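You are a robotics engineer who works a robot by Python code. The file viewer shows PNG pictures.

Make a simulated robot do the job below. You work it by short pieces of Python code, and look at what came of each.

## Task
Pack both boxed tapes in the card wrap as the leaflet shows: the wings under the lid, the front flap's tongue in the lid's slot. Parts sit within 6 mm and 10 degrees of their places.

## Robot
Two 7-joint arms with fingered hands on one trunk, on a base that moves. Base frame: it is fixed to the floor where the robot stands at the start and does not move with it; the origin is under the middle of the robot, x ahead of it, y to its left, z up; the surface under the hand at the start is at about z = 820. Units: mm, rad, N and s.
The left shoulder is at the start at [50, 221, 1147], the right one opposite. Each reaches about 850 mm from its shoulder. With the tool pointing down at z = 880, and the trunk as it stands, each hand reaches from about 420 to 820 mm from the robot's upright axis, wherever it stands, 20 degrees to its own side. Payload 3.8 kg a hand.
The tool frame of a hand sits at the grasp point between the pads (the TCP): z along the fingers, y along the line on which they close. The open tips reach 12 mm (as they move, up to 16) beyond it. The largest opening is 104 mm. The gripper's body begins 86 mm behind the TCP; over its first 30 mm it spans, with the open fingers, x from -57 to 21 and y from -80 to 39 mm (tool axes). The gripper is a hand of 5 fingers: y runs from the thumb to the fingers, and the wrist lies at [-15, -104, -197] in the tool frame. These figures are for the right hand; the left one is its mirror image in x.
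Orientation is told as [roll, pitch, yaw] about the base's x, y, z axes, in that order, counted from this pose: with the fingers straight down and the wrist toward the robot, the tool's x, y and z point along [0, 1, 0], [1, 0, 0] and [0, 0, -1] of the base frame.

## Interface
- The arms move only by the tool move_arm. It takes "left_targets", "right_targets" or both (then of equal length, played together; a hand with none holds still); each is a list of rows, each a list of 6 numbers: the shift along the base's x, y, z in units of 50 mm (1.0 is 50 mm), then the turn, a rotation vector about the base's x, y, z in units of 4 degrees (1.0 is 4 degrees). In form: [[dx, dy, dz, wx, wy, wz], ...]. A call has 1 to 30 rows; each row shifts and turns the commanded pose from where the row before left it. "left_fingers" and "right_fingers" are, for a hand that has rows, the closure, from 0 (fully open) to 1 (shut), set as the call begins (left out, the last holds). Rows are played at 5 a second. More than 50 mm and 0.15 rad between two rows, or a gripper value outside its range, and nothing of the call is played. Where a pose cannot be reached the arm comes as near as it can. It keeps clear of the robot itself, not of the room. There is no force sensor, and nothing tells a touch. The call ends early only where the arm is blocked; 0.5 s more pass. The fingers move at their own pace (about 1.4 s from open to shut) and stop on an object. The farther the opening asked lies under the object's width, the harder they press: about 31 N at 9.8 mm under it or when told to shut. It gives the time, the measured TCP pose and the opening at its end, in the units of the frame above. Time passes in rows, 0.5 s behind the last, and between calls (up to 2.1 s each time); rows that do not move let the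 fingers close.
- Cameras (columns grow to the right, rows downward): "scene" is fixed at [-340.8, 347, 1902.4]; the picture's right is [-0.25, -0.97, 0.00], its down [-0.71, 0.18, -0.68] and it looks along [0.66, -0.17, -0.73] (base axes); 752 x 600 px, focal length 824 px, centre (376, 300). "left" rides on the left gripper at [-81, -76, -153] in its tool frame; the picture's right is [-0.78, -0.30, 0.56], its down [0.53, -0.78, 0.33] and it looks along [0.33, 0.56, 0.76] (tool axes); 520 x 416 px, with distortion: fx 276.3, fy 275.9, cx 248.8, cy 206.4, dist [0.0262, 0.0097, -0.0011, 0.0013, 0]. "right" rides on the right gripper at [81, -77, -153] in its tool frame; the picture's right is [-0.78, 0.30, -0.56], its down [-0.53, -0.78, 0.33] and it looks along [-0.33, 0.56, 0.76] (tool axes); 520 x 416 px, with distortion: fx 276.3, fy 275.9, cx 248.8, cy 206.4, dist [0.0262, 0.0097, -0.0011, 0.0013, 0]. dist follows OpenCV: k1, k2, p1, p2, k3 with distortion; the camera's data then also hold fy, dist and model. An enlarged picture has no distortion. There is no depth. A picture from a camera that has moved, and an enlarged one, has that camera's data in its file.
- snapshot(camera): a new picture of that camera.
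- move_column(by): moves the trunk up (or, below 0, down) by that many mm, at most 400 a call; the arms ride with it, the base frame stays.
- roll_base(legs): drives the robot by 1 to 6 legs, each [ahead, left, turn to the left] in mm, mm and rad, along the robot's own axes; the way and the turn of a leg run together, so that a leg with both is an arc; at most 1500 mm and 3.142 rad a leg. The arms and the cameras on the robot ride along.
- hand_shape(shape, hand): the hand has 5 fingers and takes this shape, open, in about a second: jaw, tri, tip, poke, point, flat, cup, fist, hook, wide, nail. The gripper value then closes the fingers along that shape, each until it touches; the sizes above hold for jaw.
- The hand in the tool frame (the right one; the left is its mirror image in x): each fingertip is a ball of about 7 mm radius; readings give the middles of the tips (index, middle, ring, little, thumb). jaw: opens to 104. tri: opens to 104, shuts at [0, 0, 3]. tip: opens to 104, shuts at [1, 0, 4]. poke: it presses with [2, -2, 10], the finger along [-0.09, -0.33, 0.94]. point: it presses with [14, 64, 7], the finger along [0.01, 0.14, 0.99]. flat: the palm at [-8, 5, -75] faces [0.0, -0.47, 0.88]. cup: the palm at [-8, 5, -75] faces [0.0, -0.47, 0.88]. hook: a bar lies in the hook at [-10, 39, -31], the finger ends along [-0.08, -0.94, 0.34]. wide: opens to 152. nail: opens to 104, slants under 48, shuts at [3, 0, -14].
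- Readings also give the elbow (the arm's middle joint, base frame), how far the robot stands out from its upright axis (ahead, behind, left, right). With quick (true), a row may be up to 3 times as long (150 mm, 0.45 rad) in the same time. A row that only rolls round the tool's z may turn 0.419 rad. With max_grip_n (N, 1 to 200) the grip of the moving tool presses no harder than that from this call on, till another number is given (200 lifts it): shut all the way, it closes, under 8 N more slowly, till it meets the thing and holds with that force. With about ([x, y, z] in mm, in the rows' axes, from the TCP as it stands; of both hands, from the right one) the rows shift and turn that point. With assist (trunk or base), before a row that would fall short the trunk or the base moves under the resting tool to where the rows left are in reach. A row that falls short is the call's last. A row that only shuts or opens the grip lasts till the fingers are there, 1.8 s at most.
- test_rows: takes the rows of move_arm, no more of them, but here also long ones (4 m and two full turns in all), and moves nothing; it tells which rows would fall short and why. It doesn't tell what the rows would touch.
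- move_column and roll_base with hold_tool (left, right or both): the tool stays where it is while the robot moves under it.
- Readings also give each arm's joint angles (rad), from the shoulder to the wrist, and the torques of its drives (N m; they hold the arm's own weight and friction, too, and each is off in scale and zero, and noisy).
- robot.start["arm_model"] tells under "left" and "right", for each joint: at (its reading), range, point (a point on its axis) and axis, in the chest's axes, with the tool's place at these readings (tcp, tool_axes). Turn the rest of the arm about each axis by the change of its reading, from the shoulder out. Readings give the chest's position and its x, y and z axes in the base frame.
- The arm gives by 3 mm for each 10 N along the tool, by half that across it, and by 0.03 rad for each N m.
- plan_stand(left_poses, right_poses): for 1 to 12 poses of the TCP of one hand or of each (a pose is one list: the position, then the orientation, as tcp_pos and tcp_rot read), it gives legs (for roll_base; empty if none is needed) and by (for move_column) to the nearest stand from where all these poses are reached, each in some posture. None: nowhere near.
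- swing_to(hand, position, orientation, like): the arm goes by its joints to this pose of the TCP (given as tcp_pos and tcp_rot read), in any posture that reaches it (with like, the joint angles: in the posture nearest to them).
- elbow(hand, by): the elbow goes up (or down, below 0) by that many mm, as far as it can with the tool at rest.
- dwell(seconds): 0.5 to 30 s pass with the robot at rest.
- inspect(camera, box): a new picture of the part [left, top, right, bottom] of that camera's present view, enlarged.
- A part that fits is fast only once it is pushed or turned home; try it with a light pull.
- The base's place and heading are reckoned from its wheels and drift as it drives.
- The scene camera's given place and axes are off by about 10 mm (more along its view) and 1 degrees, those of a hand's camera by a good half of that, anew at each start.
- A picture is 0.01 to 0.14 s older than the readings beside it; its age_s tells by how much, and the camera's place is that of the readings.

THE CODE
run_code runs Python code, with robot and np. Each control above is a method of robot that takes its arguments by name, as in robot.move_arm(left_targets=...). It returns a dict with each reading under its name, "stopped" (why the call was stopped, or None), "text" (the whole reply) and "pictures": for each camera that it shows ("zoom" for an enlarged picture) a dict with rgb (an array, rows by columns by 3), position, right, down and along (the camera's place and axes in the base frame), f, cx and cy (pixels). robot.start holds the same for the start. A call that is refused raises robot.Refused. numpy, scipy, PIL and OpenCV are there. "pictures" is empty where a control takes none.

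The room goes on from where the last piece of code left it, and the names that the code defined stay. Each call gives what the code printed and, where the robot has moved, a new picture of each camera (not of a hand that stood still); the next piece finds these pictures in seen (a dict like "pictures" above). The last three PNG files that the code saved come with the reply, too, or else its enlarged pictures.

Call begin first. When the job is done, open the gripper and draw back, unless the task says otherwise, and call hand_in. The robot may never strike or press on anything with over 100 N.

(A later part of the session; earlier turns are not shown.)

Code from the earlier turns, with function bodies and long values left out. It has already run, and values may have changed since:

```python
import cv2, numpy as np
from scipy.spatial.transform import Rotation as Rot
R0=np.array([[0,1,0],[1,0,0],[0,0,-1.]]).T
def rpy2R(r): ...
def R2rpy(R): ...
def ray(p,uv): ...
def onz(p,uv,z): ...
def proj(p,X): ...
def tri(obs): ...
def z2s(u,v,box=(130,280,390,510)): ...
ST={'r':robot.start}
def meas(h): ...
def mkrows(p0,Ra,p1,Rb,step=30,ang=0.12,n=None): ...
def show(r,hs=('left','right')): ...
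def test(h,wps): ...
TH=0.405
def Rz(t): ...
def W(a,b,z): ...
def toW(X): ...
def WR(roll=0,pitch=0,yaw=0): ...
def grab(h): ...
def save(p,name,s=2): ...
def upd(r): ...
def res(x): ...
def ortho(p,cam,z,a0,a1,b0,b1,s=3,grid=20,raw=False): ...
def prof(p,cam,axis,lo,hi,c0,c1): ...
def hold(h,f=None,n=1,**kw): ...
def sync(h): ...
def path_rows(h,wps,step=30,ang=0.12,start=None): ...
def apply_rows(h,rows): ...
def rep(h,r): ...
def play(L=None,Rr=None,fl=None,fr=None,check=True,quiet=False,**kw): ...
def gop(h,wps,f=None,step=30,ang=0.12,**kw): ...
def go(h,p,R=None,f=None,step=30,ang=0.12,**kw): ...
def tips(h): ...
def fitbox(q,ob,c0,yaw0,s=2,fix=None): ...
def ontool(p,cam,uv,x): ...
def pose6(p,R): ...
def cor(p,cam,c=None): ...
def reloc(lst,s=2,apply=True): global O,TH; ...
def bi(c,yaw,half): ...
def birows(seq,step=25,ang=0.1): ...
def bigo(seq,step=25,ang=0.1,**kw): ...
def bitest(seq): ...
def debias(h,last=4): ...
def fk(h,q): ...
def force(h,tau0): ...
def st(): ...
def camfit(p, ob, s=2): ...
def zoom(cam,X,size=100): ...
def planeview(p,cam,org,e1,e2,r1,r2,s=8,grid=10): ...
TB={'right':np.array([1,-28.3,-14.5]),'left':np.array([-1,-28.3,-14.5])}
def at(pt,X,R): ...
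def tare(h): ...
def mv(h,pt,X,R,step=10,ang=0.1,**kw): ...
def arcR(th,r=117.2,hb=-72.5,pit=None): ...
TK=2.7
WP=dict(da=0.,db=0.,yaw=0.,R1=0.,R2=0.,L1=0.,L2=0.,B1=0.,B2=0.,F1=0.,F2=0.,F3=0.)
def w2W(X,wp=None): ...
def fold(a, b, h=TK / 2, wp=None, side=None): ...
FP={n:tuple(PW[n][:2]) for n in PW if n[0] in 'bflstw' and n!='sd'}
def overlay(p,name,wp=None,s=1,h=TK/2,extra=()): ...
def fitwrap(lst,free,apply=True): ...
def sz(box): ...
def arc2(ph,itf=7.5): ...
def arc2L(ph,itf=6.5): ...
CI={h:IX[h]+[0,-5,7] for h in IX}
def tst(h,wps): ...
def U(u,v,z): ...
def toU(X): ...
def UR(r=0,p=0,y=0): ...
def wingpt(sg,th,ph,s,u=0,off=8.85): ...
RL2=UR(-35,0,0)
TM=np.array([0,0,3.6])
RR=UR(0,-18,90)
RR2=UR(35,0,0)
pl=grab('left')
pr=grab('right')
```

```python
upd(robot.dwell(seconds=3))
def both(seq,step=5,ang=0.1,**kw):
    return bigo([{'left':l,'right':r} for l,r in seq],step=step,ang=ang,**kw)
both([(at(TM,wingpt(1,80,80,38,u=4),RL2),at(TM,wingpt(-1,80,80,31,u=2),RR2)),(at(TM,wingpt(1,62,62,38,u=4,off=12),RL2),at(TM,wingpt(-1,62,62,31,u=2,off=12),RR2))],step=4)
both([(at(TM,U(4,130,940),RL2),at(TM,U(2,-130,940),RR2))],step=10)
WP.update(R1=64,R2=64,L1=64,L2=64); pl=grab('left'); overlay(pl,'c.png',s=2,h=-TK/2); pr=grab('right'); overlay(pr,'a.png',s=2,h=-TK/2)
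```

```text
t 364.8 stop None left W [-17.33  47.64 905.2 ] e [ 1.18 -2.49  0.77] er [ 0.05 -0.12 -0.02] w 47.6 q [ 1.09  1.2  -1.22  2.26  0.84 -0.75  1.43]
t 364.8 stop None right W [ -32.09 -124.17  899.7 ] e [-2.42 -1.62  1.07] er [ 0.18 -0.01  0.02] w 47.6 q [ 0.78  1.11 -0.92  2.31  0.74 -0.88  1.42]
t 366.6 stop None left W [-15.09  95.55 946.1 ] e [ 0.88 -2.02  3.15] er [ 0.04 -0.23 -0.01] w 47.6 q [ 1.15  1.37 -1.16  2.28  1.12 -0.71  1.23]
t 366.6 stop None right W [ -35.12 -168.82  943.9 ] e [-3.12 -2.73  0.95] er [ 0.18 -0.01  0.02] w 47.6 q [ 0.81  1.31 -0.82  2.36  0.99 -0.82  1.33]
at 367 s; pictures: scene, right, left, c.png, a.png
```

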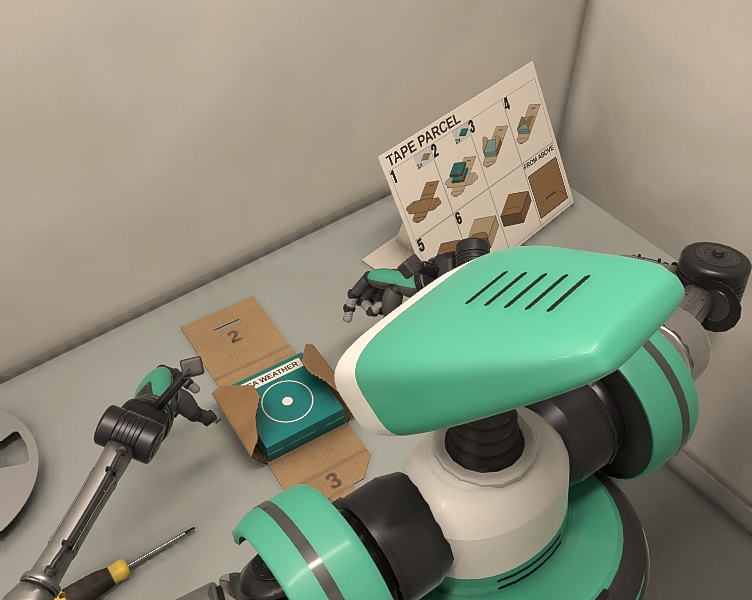

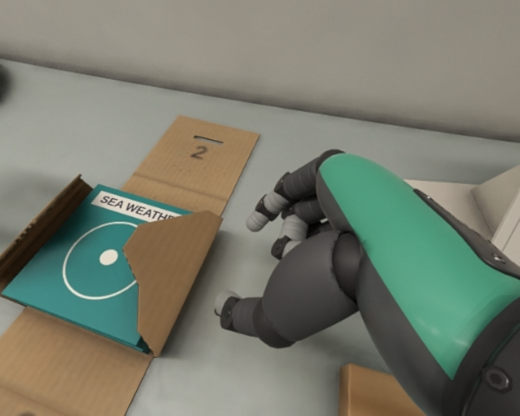

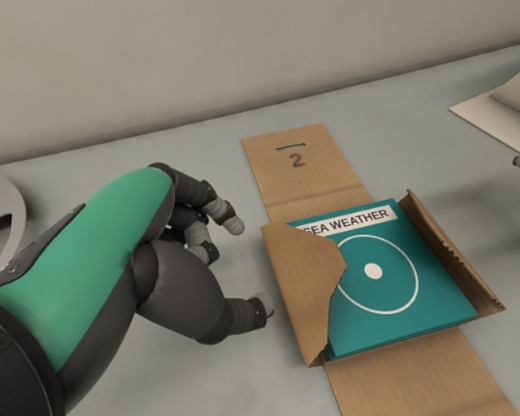

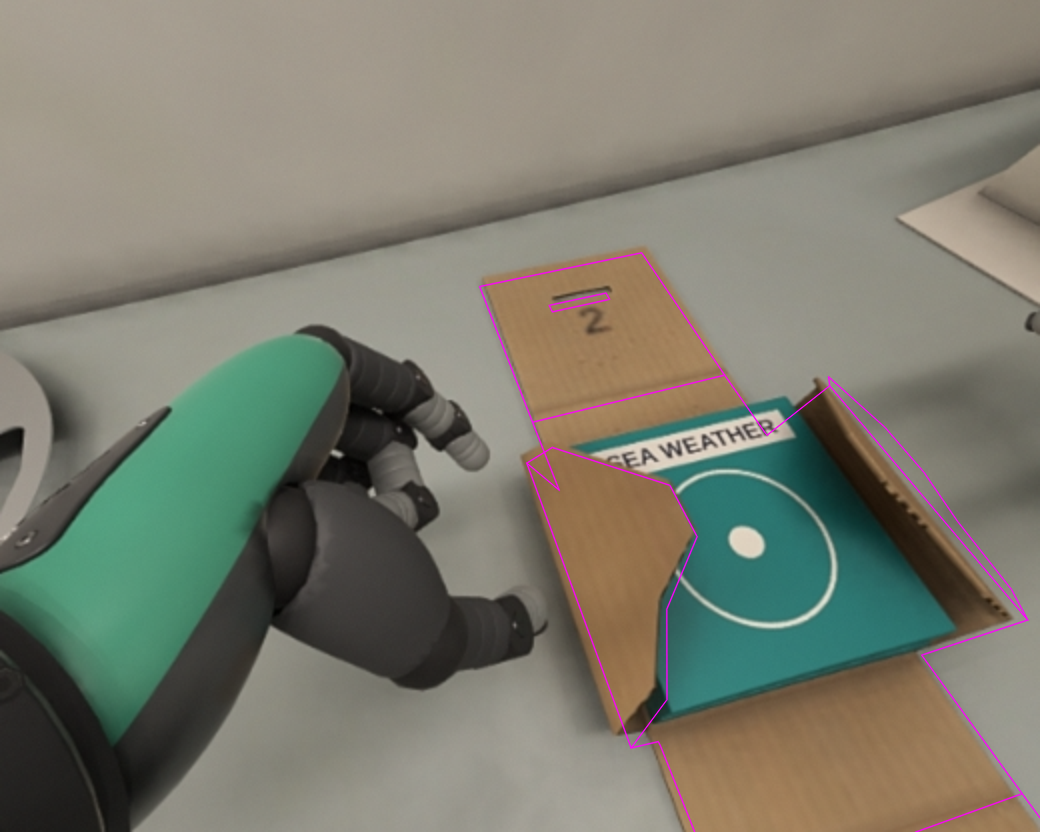

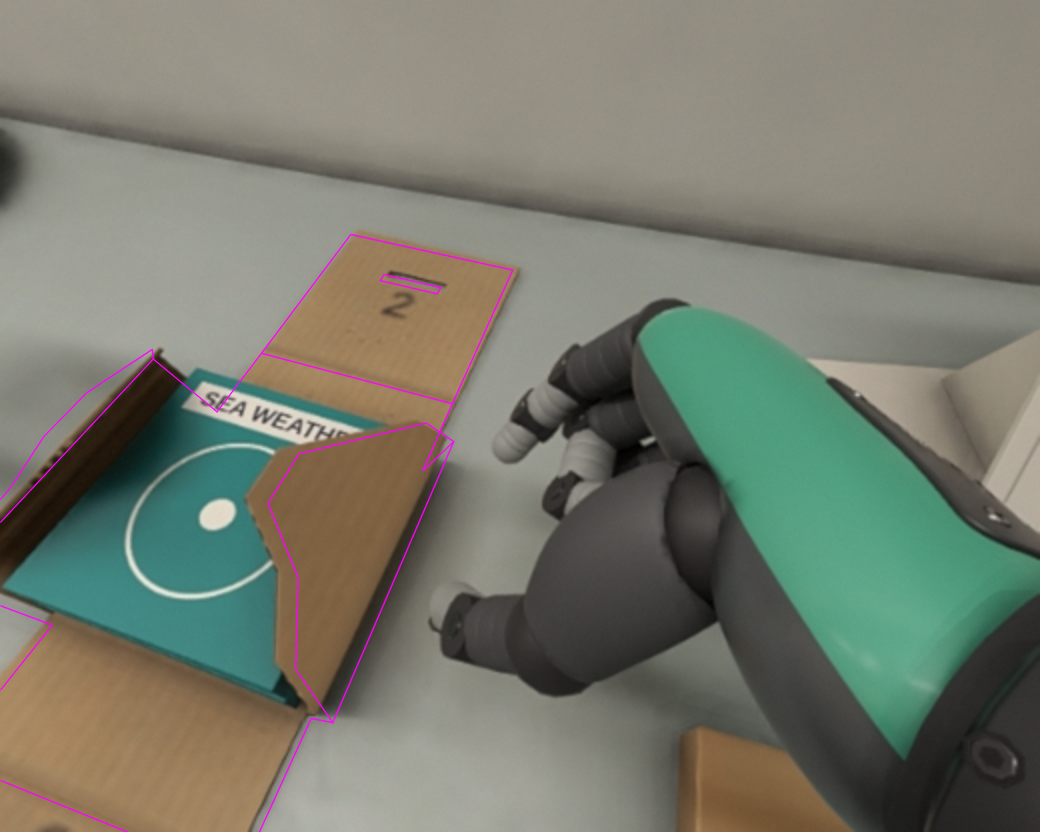

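```python
fitwrap([(pl,2,{'lidL':(483,277),'lidR':(644,247),'bNR':(918,654),'wL_f-':(617,735),'wL_c-':(693,534),'wL_b-':(670,483),'wL_e-':(655,688),'wL_d-':(659,600),'wL_cF-':(521,456),'wR_f':(1008,617),'wR_a':(817,378)}),
(pr,2,{'lidL':(359,231),'lidR':(520,268),'bNL':(52,613),'bNR':(307,712),'wR_f-':(320,715),'wR_e-':(280,664),'wR_d-':(279,575),'wR_c-':(248,496),'wR_b-':(277,449),'wR_a-':(421,421),'wR_cF-':(445,433),'wL_a':(160,350)})],['da','db','yaw','R1','R2','L1','L2'])
fitbox(cor(pl,'left'),dict(FR=(786,397),NR=(954,630),c=(747,542)),[-28,-35,861],0,s=2,fix=860.9)
fitbox(cor(pr,'right'),dict(FL=(194,370),NL=(4,586),c=(217,514)),[-28,-35,861],0,s=2,fix=860.9); print('base centre',w2W([3.2,-2.9,0]))
for n in('wR_b','wL_b'): print(toU(fold(*FP[n],-TK/2)))
```

```text
{'da': -27.2, 'db': -30.3, 'yaw': -4.3, 'R1': 68.2, 'R2': 66.6, 'L1': 61.7, 'L2': 72.1} res mm [ 0.2  1.5  2.2  0.6  0.7 -1.3 -0.7  0.9  0.2 -1.3 -0.7 -0.8 -0.3  0.9 -0.2  0.6  0.3  0.3  3.3  2.4 -1.6  1.  -1.6 -1.5 -1.2 -0.7 -1.2 -0.1 -0.3  0.4 -0.3
 -0.4 -0.9 -2.5  0.6 -3.2  0.4 -0.2  1.4 -0.9 -1.3 -1.3  2.1  2.1  2.6 -0.6]
box [-22.36 -32.3  860.89] [ 0.01 -0.01 -4.68] res [ 0.1   0.09  0.52 -0.11 -0.69 -0.07 -0.04  0.06 -0.05]
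box [-23.37 -31.83 860.88] [-0.01  0.   -3.84] res [ 0.3  -0.89 -0.47  0.49  0.31 -0.1  -0.1  -0.08  0.02]
base centre [-24.01 -33.21   0.  ]
[ 11.53 -40.89 916.04]
[ 11.38  47.23 913.86]
at 367 s; pictures: none, as the robot has not moved
```

```python
debias('right',2)
go('left',W(*U(0,165,945)),RL2)
RG=UR(-30,0,90)
gop('right',[(W(*U(0,-120,980)),UR(15,0,35)),(W(*U(-3,-40,975)),UR(-15,0,75)),at(TM,U(-3,3,950),RG)],step=20,f=0.0)
print(ST['r']['right_fingertips'],[toU(x) for x in tips('right')[[0,4]]]); tare('right')
mv('right',TM,U(-3,3,918),RG,step=6)
pl=grab('left'); save(pl,'a.png')
```

```text
t 367.3 stop None left W [ -8.77 129.25 947.6 ] e [ 2.78 -2.07  2.6 ] er [ 0.22 -0.23 -0.01] w 47.6 q [ 1.15  1.45 -1.15  2.24  1.28 -0.65  1.06]
t 371.4 stop None right W [-27.31 -29.13 954.8 ] e [1.26 0.72 1.68] er [ 0.15 -0.26 -0.13] w 98.8 q [ 1.23  0.71 -1.15  2.19  0.97 -1.11 -0.29]
[[1.3, 55.3, 4.2], [-9.0, -4.3, -48.1], [-25.6, -8.5, -54.3], [-36.7, -8.3, -61.7], [-0.1, -59.6, 2.6]] [array([ -2.48,  59.12, 950.68]), array([ -2.34, -55.78, 952.43])]
right [-26.77 -29.99 918.  ] e [ 1.91 -0.31  1.58] F [-2.53 -2.04  0.31] ix [1.3, 55.3, 4.2] th [-0.1, -59.6, 2.6] w 98.8
at 373 s; pictures: scene, right, left, a.png
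```

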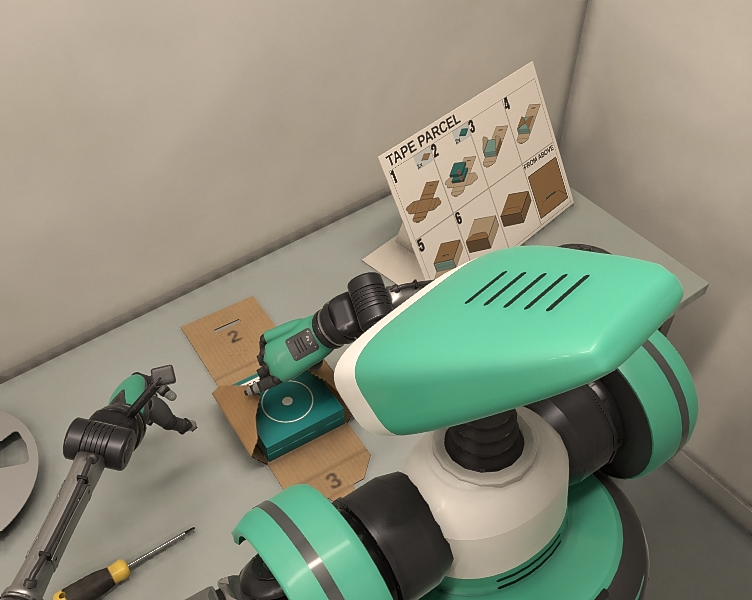

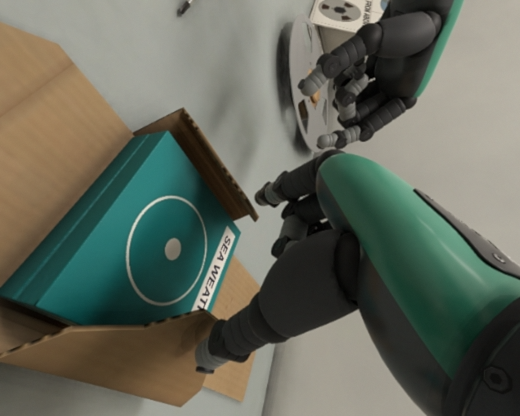

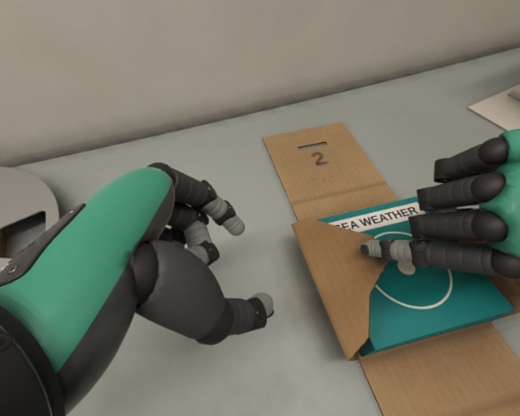

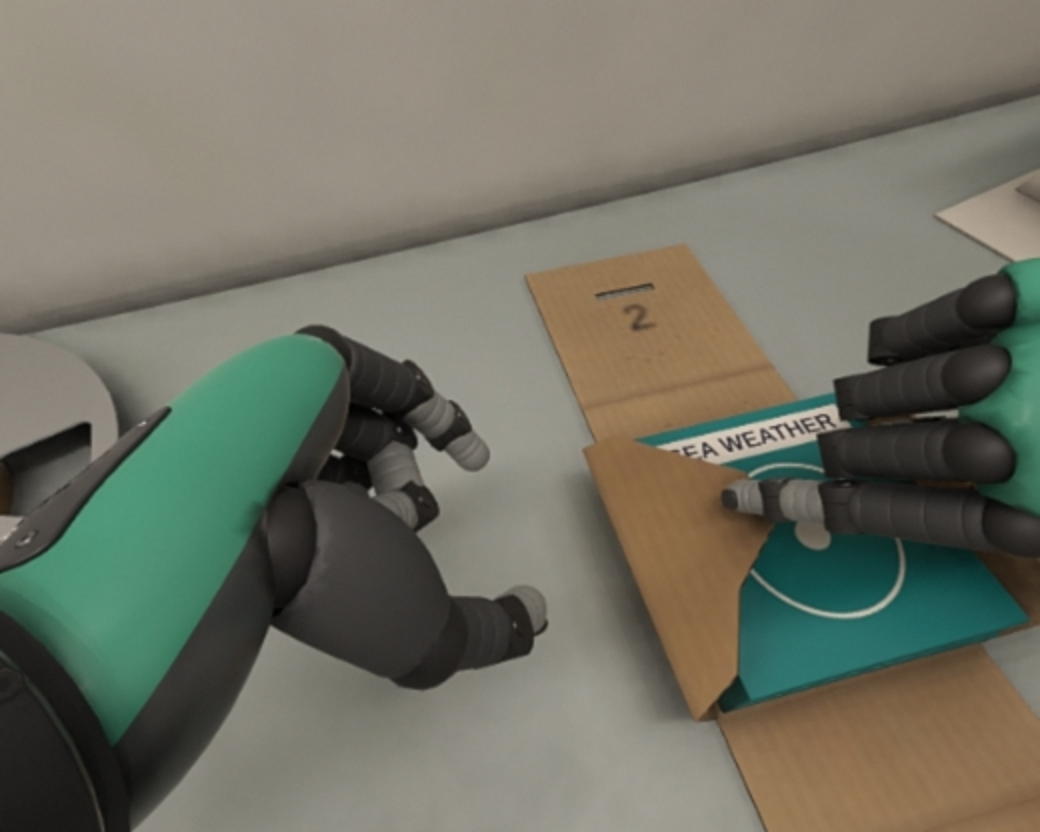

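```python
mv('right',TM,U(-4,3,908),RG,step=4)
for v,z,vc in((48,903.5,2.5),(36,896,2),(25,886,1)):
    f=1-(2*v-15)/104
    mv('right',TM,U(-4,vc,z),RG,step=5,f=f); print([toU(x) for x in tips('right')[[0,4]]])
pl=grab('left'); save(pl,'a.png')
```

```text
right [-27.77 -29.92 908.  ] e [ 1.73 -0.33  0.78] F [-1.6  -0.3  -0.49] ix [1.3, 55.3, 4.2] th [-0.1, -59.6, 2.6] w 98.8
right [-27.81 -30.41 903.5 ] e [ 1.17 -0.23  1.98] F [-3.11 -2.57  0.83] ix [0.0, 45.7, 6.0] th [0.5, -54.7, 2.3] w 95.9
[array([ -1.64,  48.07, 903.5 ]), array([ -3.85, -52.33, 906.25])]
right [-27.84 -30.91 896.  ] e [-0.36 -0.37  1.58] F [-3.73 -3.01  0.25] ix [0.0, 44.9, 6.0] th [-0.7, -46.8, 5.7] w 91.6
[array([ -3.16,  46.52, 895.6 ]), array([ -2.64, -45.18, 896.02])]
right [-27.92 -31.91 886.  ] e [0.42 0.77 1.48] F [-3.4  -1.75 -0.38] ix [0.9, 20.8, 4.0] th [0.4, -23.8, 3.0] w 33.1
[array([ -4.19,  22.6 , 886.73]), array([ -4.31, -22.  , 887.76])]
at 377 s; pictures: scene, right, a.png
```

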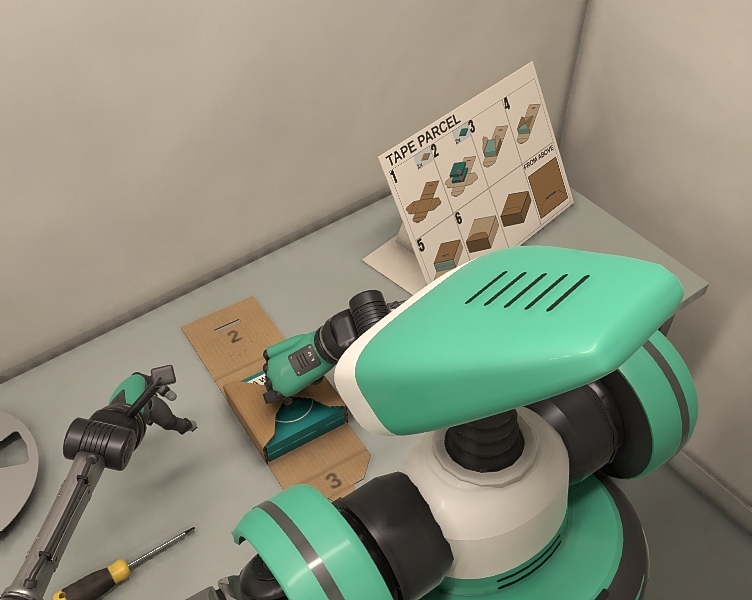

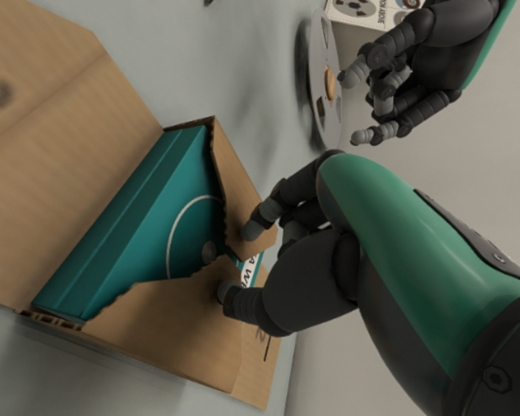

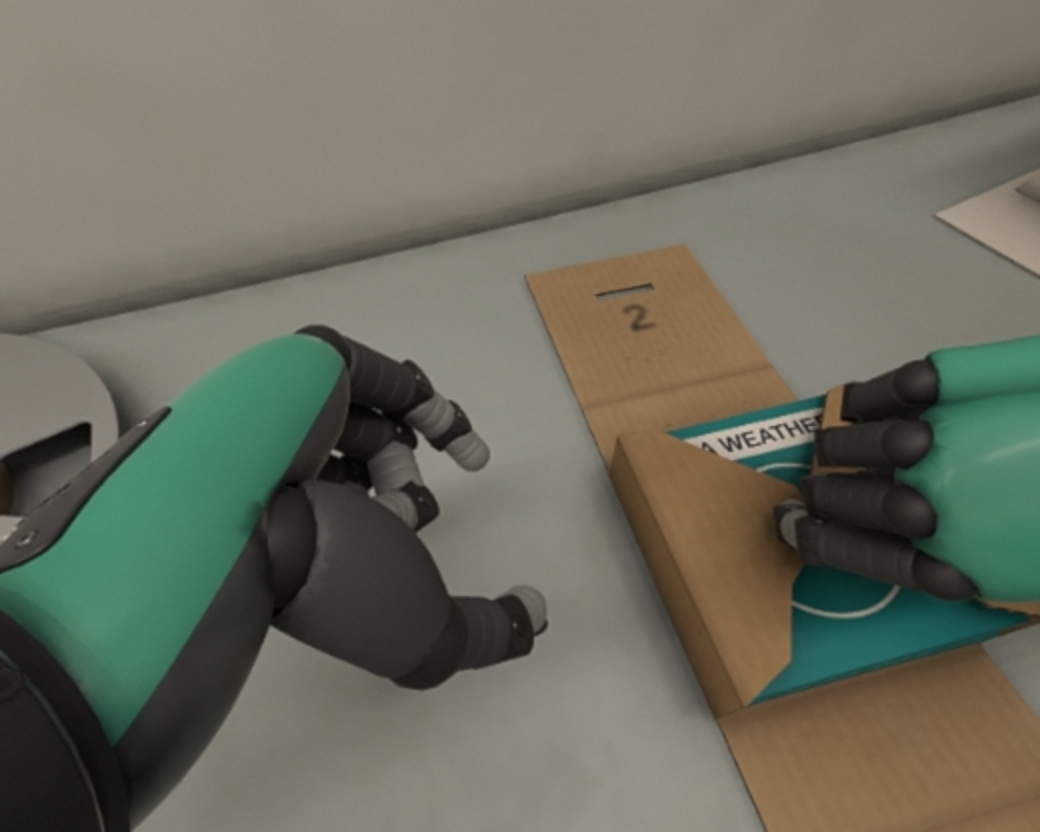

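```python
upd(robot.dwell(seconds=1)); print(ST['r']['right_gripper_width']); tare('right')
mv('right',TM,U(-4,1,877),RG,step=3,f=0.74)
upd(robot.dwell(seconds=1)); print([toU(x) for x in tips('right')[[0,4]]])
mv('right',TM,U(-4,1,871),RG,step=3)
mv('right',TM,U(-4,1,866),RG,step=3)
upd(robot.dwell(seconds=1.5)); print([toU(x) for x in tips('right')[[0,4]]])
WP.update(R1=90,R2=95,L1=88,L2=97); pl=grab('left'); overlay(pl,'c.png',s=2,h=-TK/2); pr=grab('right'); overlay(pr,'a.png',s=2,h=-TK/2)
```

```text
32.9
right [-27.92 -31.91 877.  ] e [1.73 0.54 1.78] F [-0.56 -0.03  0.16] ix [1.3, 13.8, 3.4] th [-0.6, -15.4, 1.5] w 21.7
[array([ -2.88,  20.8 , 878.5 ]), array([ -2.46, -17.  , 878.81])]
right [-27.92 -31.91 871.  ] e [2.73 1.09 4.38] F [-0.82 -0.24 -5.21] ix [-0.3, 19.6, 2.6] th [-1.1, -19.4, 1.8] w 26.7
right [-27.92 -31.91 866.  ] e [2.3  0.84 8.98] F [ -1.16  -1.1  -11.46] ix [-0.3, 19.6, 2.6] th [-2.1, -19.6, 2.3] w 27.1
[array([ -1.98,  21.53, 876.05]), array([ -0.67, -17.68, 876.95])]
at 383 s; pictures: scene, right, c.png, a.png
```

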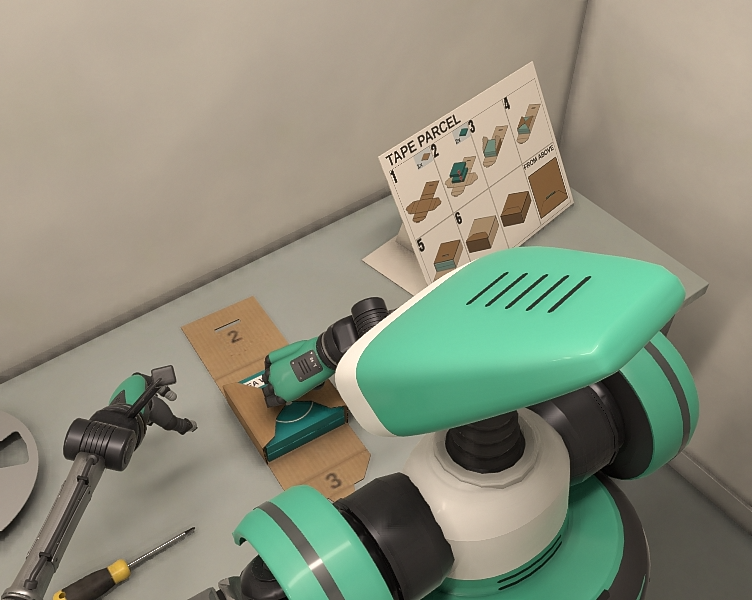

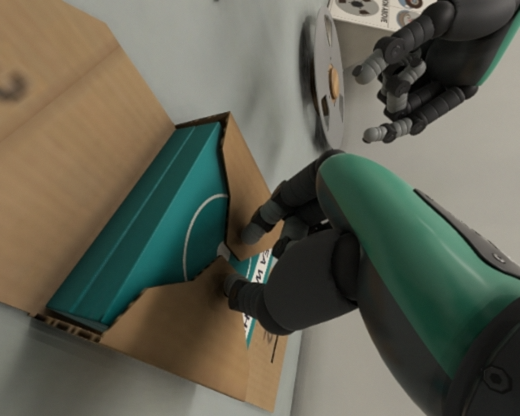

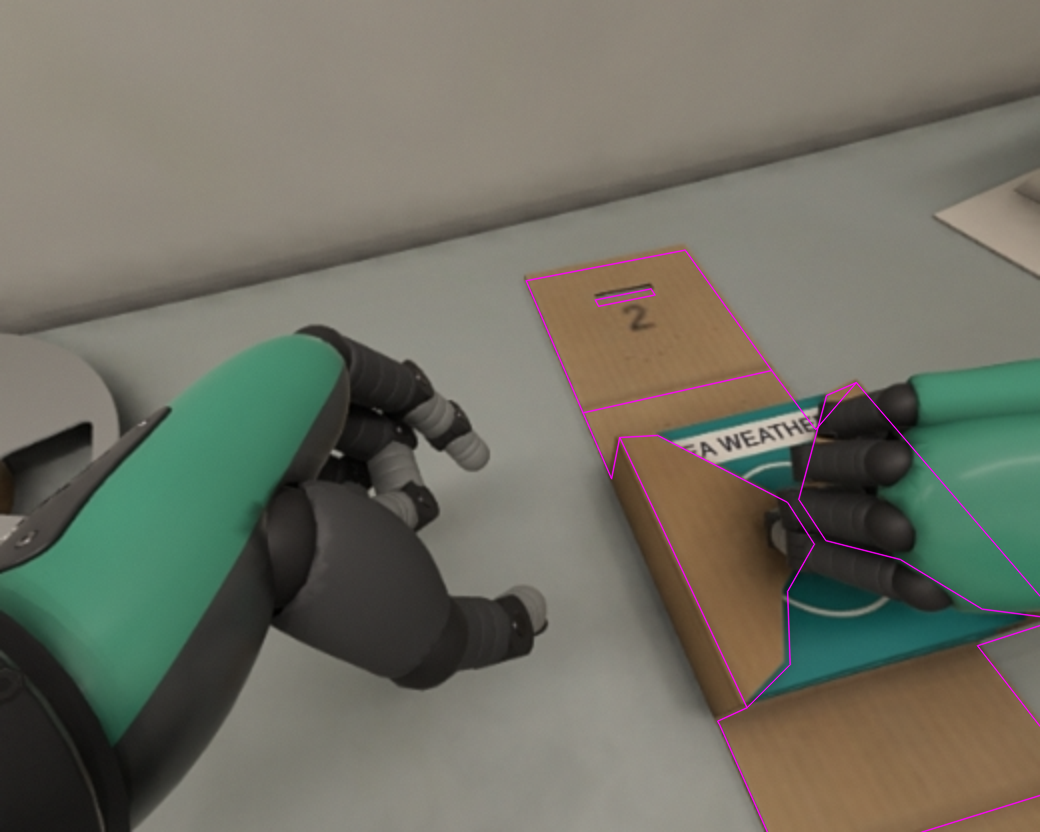

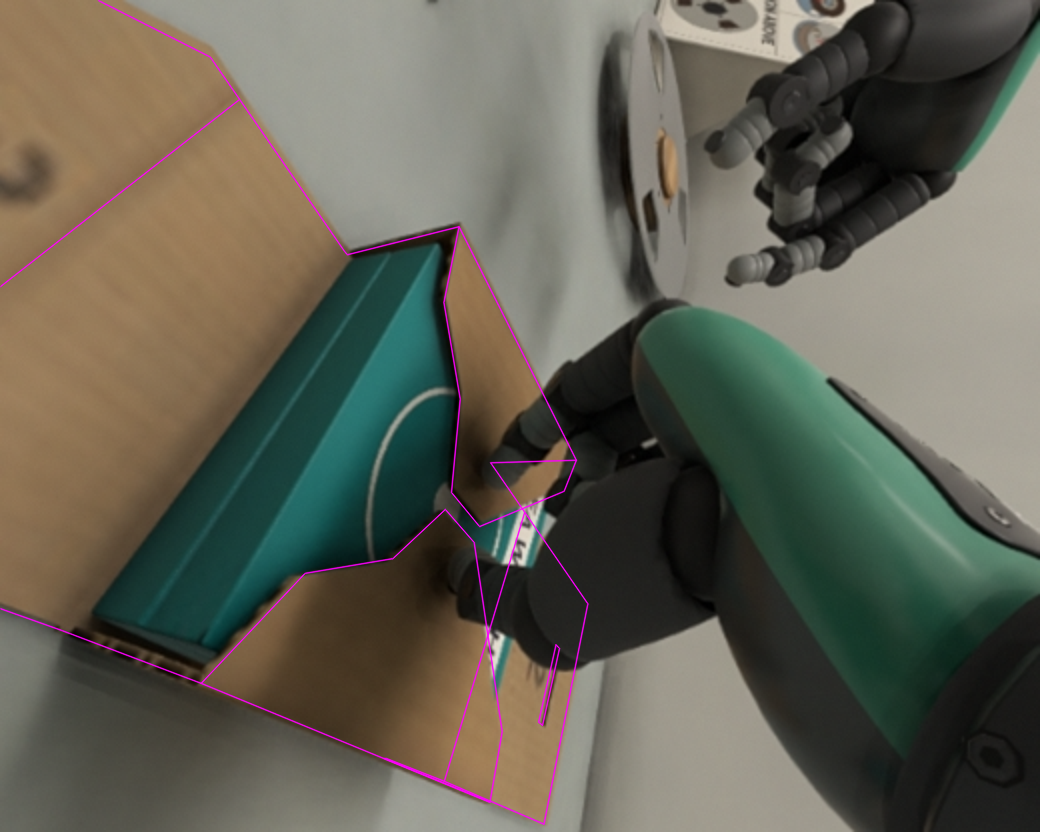

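```python
gop('left',[(W(*U(110,130,960)),UR(-15,0,0)),(W(*U(180,70,930)),UR(0,4,0))],step=20)
upd(robot.hand_shape(shape='nail',hand='left')); hold('left',0.6); print(ST['r']['left_fingertips'])
RS=UR(0,7,0); VL=15
print(U(271,VL,818))
tst('left',[at(CI['left'],U(271,VL,850),RS),at(CI['left'],U(271,VL,817),RS)])
mv('left',CI['left'],U(268,VL,850),RS,step=12)
pl=grab('left'); overlay(pl,'c.png',s=2)
```

```text
t 386.3 stop None left W [159.89  21.25 928.7 ] e [-0.88 -1.76 -1.3 ] er [ 0.15 -0.23  0.02] w 47.6 q [ 1.53  0.46 -1.36  1.38  0.95 -1.28  0.88]
[[-0.7, 27.7, -13.5], [8.0, -4.2, -49.1], [24.7, -7.1, -55.5], [36.0, -8.0, -62.6], [-0.5, -29.1, -15.6]]
[247.35 -38.7  818.  ]
every row is in reach
left [244.36 -38.47 850.  ] e [ 0.66 -2.13  1.93] F [-3.02  1.64 14.39] ix [-1.6, 27.7, -13.2] th [-0.5, -29.1, -15.6] w 41.6
code44:29: RuntimeWarning: invalid value encountered in cast
  cv2.polylines(im,[np.round(uv*16).astype(np.int32)],False,(255,0,255),1,cv2.LINE_AA,4)
at 392 s; pictures: scene, left, c.png
```

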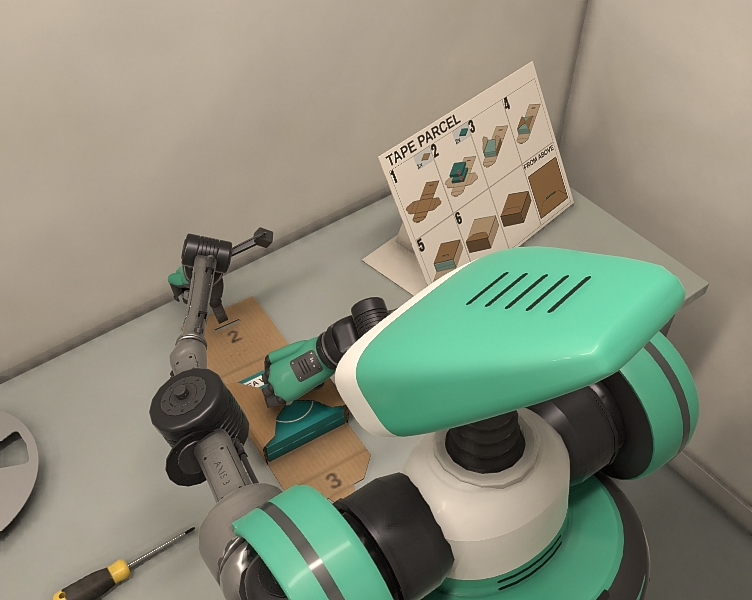

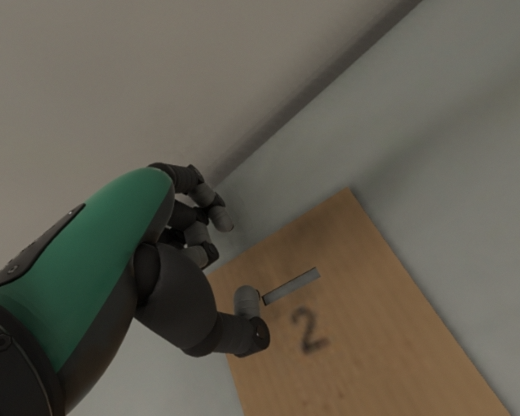

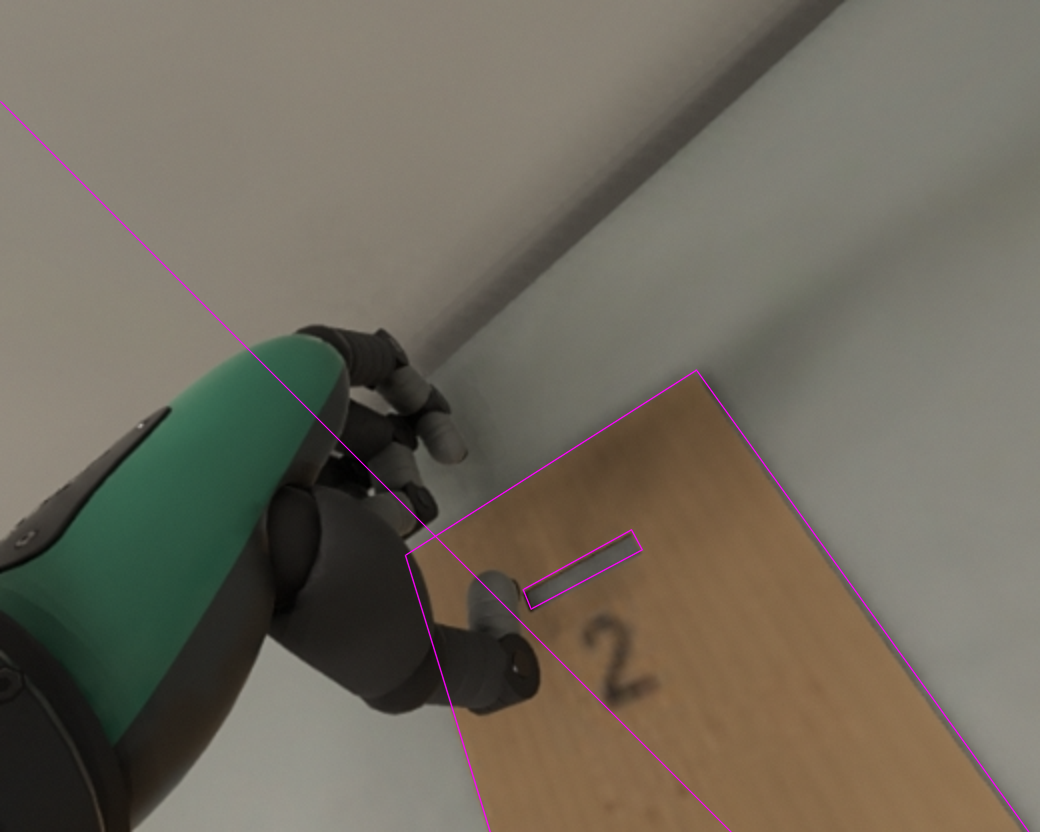

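```python
VL=10
mv('left',CI['left'],U(268,VL,828),RS,step=6); tare('left')
mv('left',CI['left'],U(268,VL,817),RS,step=3)
mv('left',CI['left'],U(262,VL,817),RS,step=2)
mv('left',CI['left'],U(255,VL,817),RS,step=2)
def arcB(ph,itf=6.5):
    t=np.radians(ph); r=139.7-itf
    return U(122.1+r*np.cos(t),VL,820+r*np.sin(t)),UR(0,7-0.2*ph,0)
for ph in(3,7,12):
    X,R=arcB(ph); mv('left',CI['left'],X,R,step=3)
zoom('left',X,200);
```

```text
left [243.98 -43.46 828.  ] e [ 1.1  -2.92  0.13] F [-5.14  2.12 15.97] ix [-1.6, 27.7, -13.2] th [-0.5, -29.1, -15.6] w 41.6
left [243.98 -43.46 817.  ] e [ 1.11 -2.38  2.63] F [-0.38  0.88 -3.1 ] ix [-0.8, 26.8, -14.0] th [-0.5, -29.1, -15.6] w 41.8
left [238.   -43.01 817.  ] e [ 2.82 -1.9   5.03] F [-2.6   1.32 -2.2 ] ix [-0.5, 27.9, -14.2] th [-0.5, -29.1, -15.6] w 42.4
left [231.02 -42.48 817.  ] e [ 2.42 -1.91  4.83] F [-5.62  1.96 -3.39] ix [-0.8, 30.5, -13.8] th [-0.5, -29.1, -15.6] w 43.2
left [231.14 -42.49 826.97] e [ 1.05 -1.93  1.5 ] F [-6.98  2.16  1.25] ix [-1.2, 30.1, -12.6] th [-0.5, -29.1, -15.6] w 45.7
left [230.33 -42.43 836.23] e [ 3.49 -0.53  0.86] F [-10.99   2.06   1.84] ix [-1.4, 29.3, -13.8] th [-0.5, -29.1, -15.6] w 42.5
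left [228.42 -42.28 847.69] e [ 3.2  -0.54  1.1 ] F [-10.07   1.54   1.42] ix [-1.4, 27.6, -14.2] th [-0.5, -29.1, -15.6] w 41.3
at 400 s; pictures: scene, left, 660_zoom.png
```

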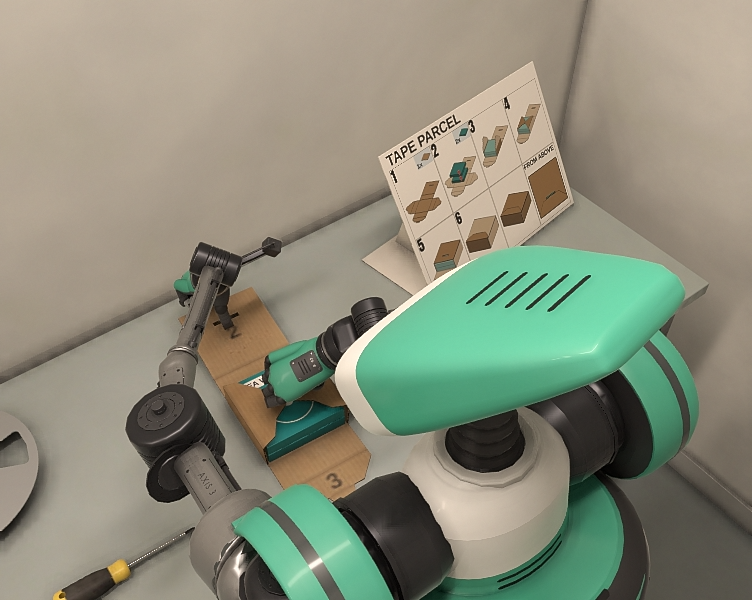

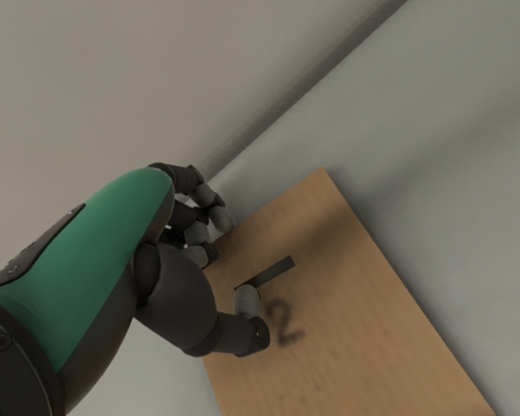

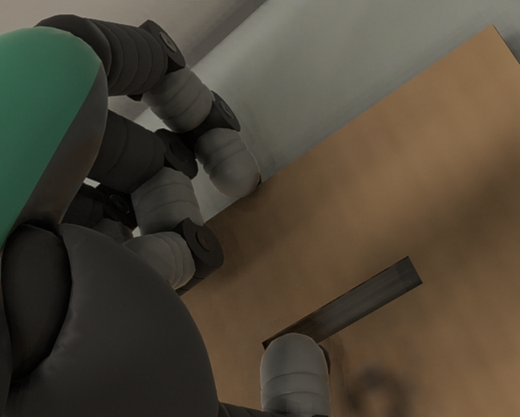

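```python
def arcB(ph,itf=6.5):
    t=np.radians(ph); r=139.7-itf
    return U(122.1+r*np.cos(t),VL,820+r*np.sin(t)),UR(0,4.6+0.1*max(ph-20,0),0)
for ph in(18,25,32,39,46,53,59,65):
    X,R=arcB(ph,6.5); mv('left',CI['left'],X,R,step=4)
zoom('scene',X,200)
X,R=arcB(64,-12); mv('left',CI['left'],X,R,step=4)
mv('left',CI['left'],X+[15,20,15],UR(0,0,0),step=10)
WP['B2']=40; pl=grab('left'); save(pl,'c.png'); Z=sz([135,250,385,465]); overlay(Z,'b.png')
```

```text
left [224.82 -42.01 861.16] e [ 2.99 -0.83  2.83] F [-12.26   1.79   1.32] ix [-1.4, 27.6, -14.2] th [-0.5, -29.1, -15.6] w 42.1
left [218.88 -41.56 876.29] e [ 4.72 -0.57  3.9 ] F [-12.65   2.12   0.27] ix [-1.4, 27.6, -14.2] th [-0.5, -29.1, -15.6] w 42.1
left [211.14 -40.97 890.59] e [ 4.48 -0.91  3.03] F [-13.05   1.7   -1.56] ix [-1.4, 27.6, -14.2] th [-0.5, -29.1, -15.6] w 41.9
left [201.72 -40.26 903.83] e [ 3.82 -0.17  2.91] F [-9.83  0.74 -2.41] ix [-2.4, 25.9, -15.5] th [-0.5, -29.1, -15.6] w 40.3
left [190.76 -39.43 915.82] e [ 4.07 -0.25  5.13] F [-6.51  0.95 -0.22] ix [-1.2, 27.0, -14.4] th [-0.5, -29.1, -15.6] w 41.0
left [178.43 -38.5  926.38] e [ 4.07 -0.19  2.79] F [-6.53  2.49 -1.88] ix [-1.7, 28.3, -13.4] th [-0.5, -29.1, -15.6] w 42.0
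left [166.91 -37.63 934.17] e [2.85 0.54 5.05] F [-4.59  1.71 -3.36] ix [-1.9, 26.0, -14.3] th [-0.5, -29.1, -15.6] w 40.9
left [154.63 -36.7  940.72] e [ 2.93 -0.54  5.26] F [-4.6   1.78 -3.18] ix [-0.8, 27.6, -14.1] th [-0.5, -29.1, -15.6] w 42.1
left [164.81 -37.47 956.35] e [2.25 0.88 1.78] F [ 3.1  -0.73  0.87] ix [-0.8, 27.6, -14.1] th [-0.5, -29.1, -15.6] w 41.7
left [179.81 -17.47 971.35] e [ 0.62 -1.17 -0.05] F [ 4.6  -0.88  1.4 ] ix [-0.8, 27.6, -14.1] th [-0.5, -29.1, -15.6] w 41.7
at 414 s; pictures: scene, left, c.png, b.png
```

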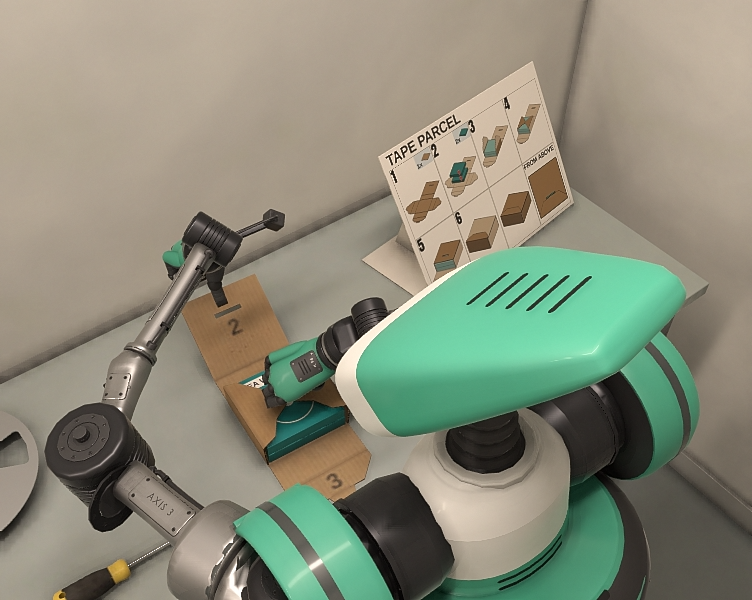

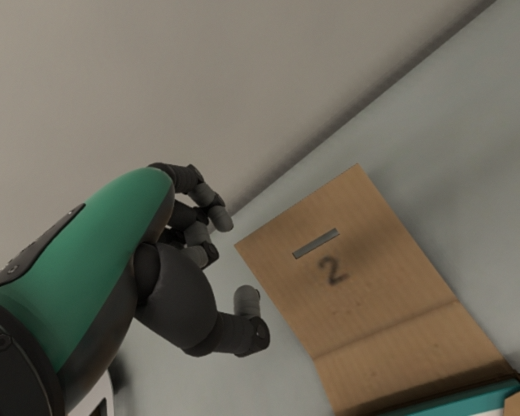

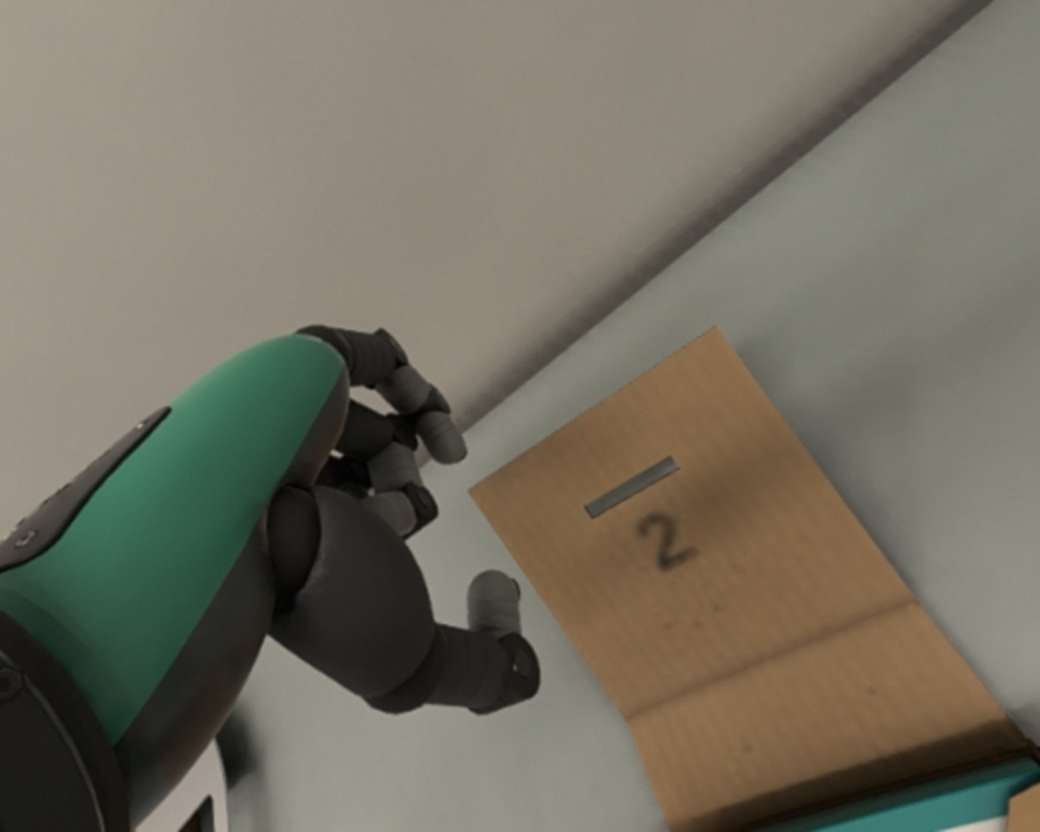

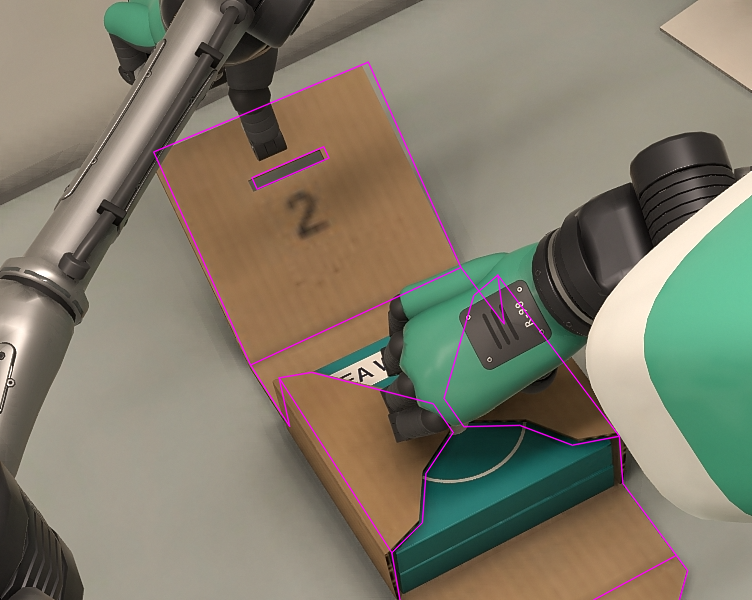

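```python
fitwrap([(pl,2,{'lidL':(467,489),'lidR':(716,325),'l_cL':(626,719),'l_cR':(915,603),'slotFL':(584,507),'slotFR':(671,456)}),(Z,1,{'lidR':(362,65),'l_cL':(246,363),'slotFL':(248,182),'slotFR':(321,148),'slotNL':(253,192),'bNL':(398,597),'f_a':(686,573)})],['da','db','yaw','B2'])
def URr(roll,pitch=0,yaw=0): return Rz(TH+np.radians(WP['yaw']+yaw))@Rot.from_euler('yx',np.radians([pitch,roll])).as_matrix()@R0
RP=URr(-55,5)
gop('left',[(W(*U(180,130,960)),URr(-30,5)),(W(*U(170,130,900)),RP)],step=20)
r=upd(robot.hand_shape(shape='poke',hand='left')); print(r['left_fingertips'],r['left_gripper_width']); print([toU(x) for x in tips('left')])
pl=grab('left'); overlay(pl,'c.png',s=2)
```

```text
{'da': -27.5, 'db': -28.8, 'yaw': -4.4, 'B2': 35.5} res mm [ 0.4  1.2  1.4  0.8 -0.9 -1.1  0.5 -2.3  0.1 -0.3  0.  -0.2  0.4  0.7  1.3  1.8 -0.3 -1.  -1.2  1.  -0.1 -0.2 -0.4  2.4 -0.4 -0.8]
t 416.1 stop None left W [155.51  84.87 900.6 ] e [ 0.45 -0.13  0.6 ] er [ 0.16  0.03 -0.03] w 41.8 q [ 1.02  0.74 -0.89  1.27  1.85 -0.79  0.26]
[[-2.3, 4.2, 4.4], [10.4, -3.9, -42.3], [23.9, -7.0, -52.4], [38.0, -9.0, -55.9], [-11.1, 1.2, -40.0]] 0.0
[array([174.  , 124.58, 900.02]), array([170.06, 170.44, 917.02]), array([167.86, 186.68, 912.01]), array([166.16, 197.83, 902.63]), array([174.95, 155.75, 932.96])]
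at 418 s; pictures: scene, left, c.png
```

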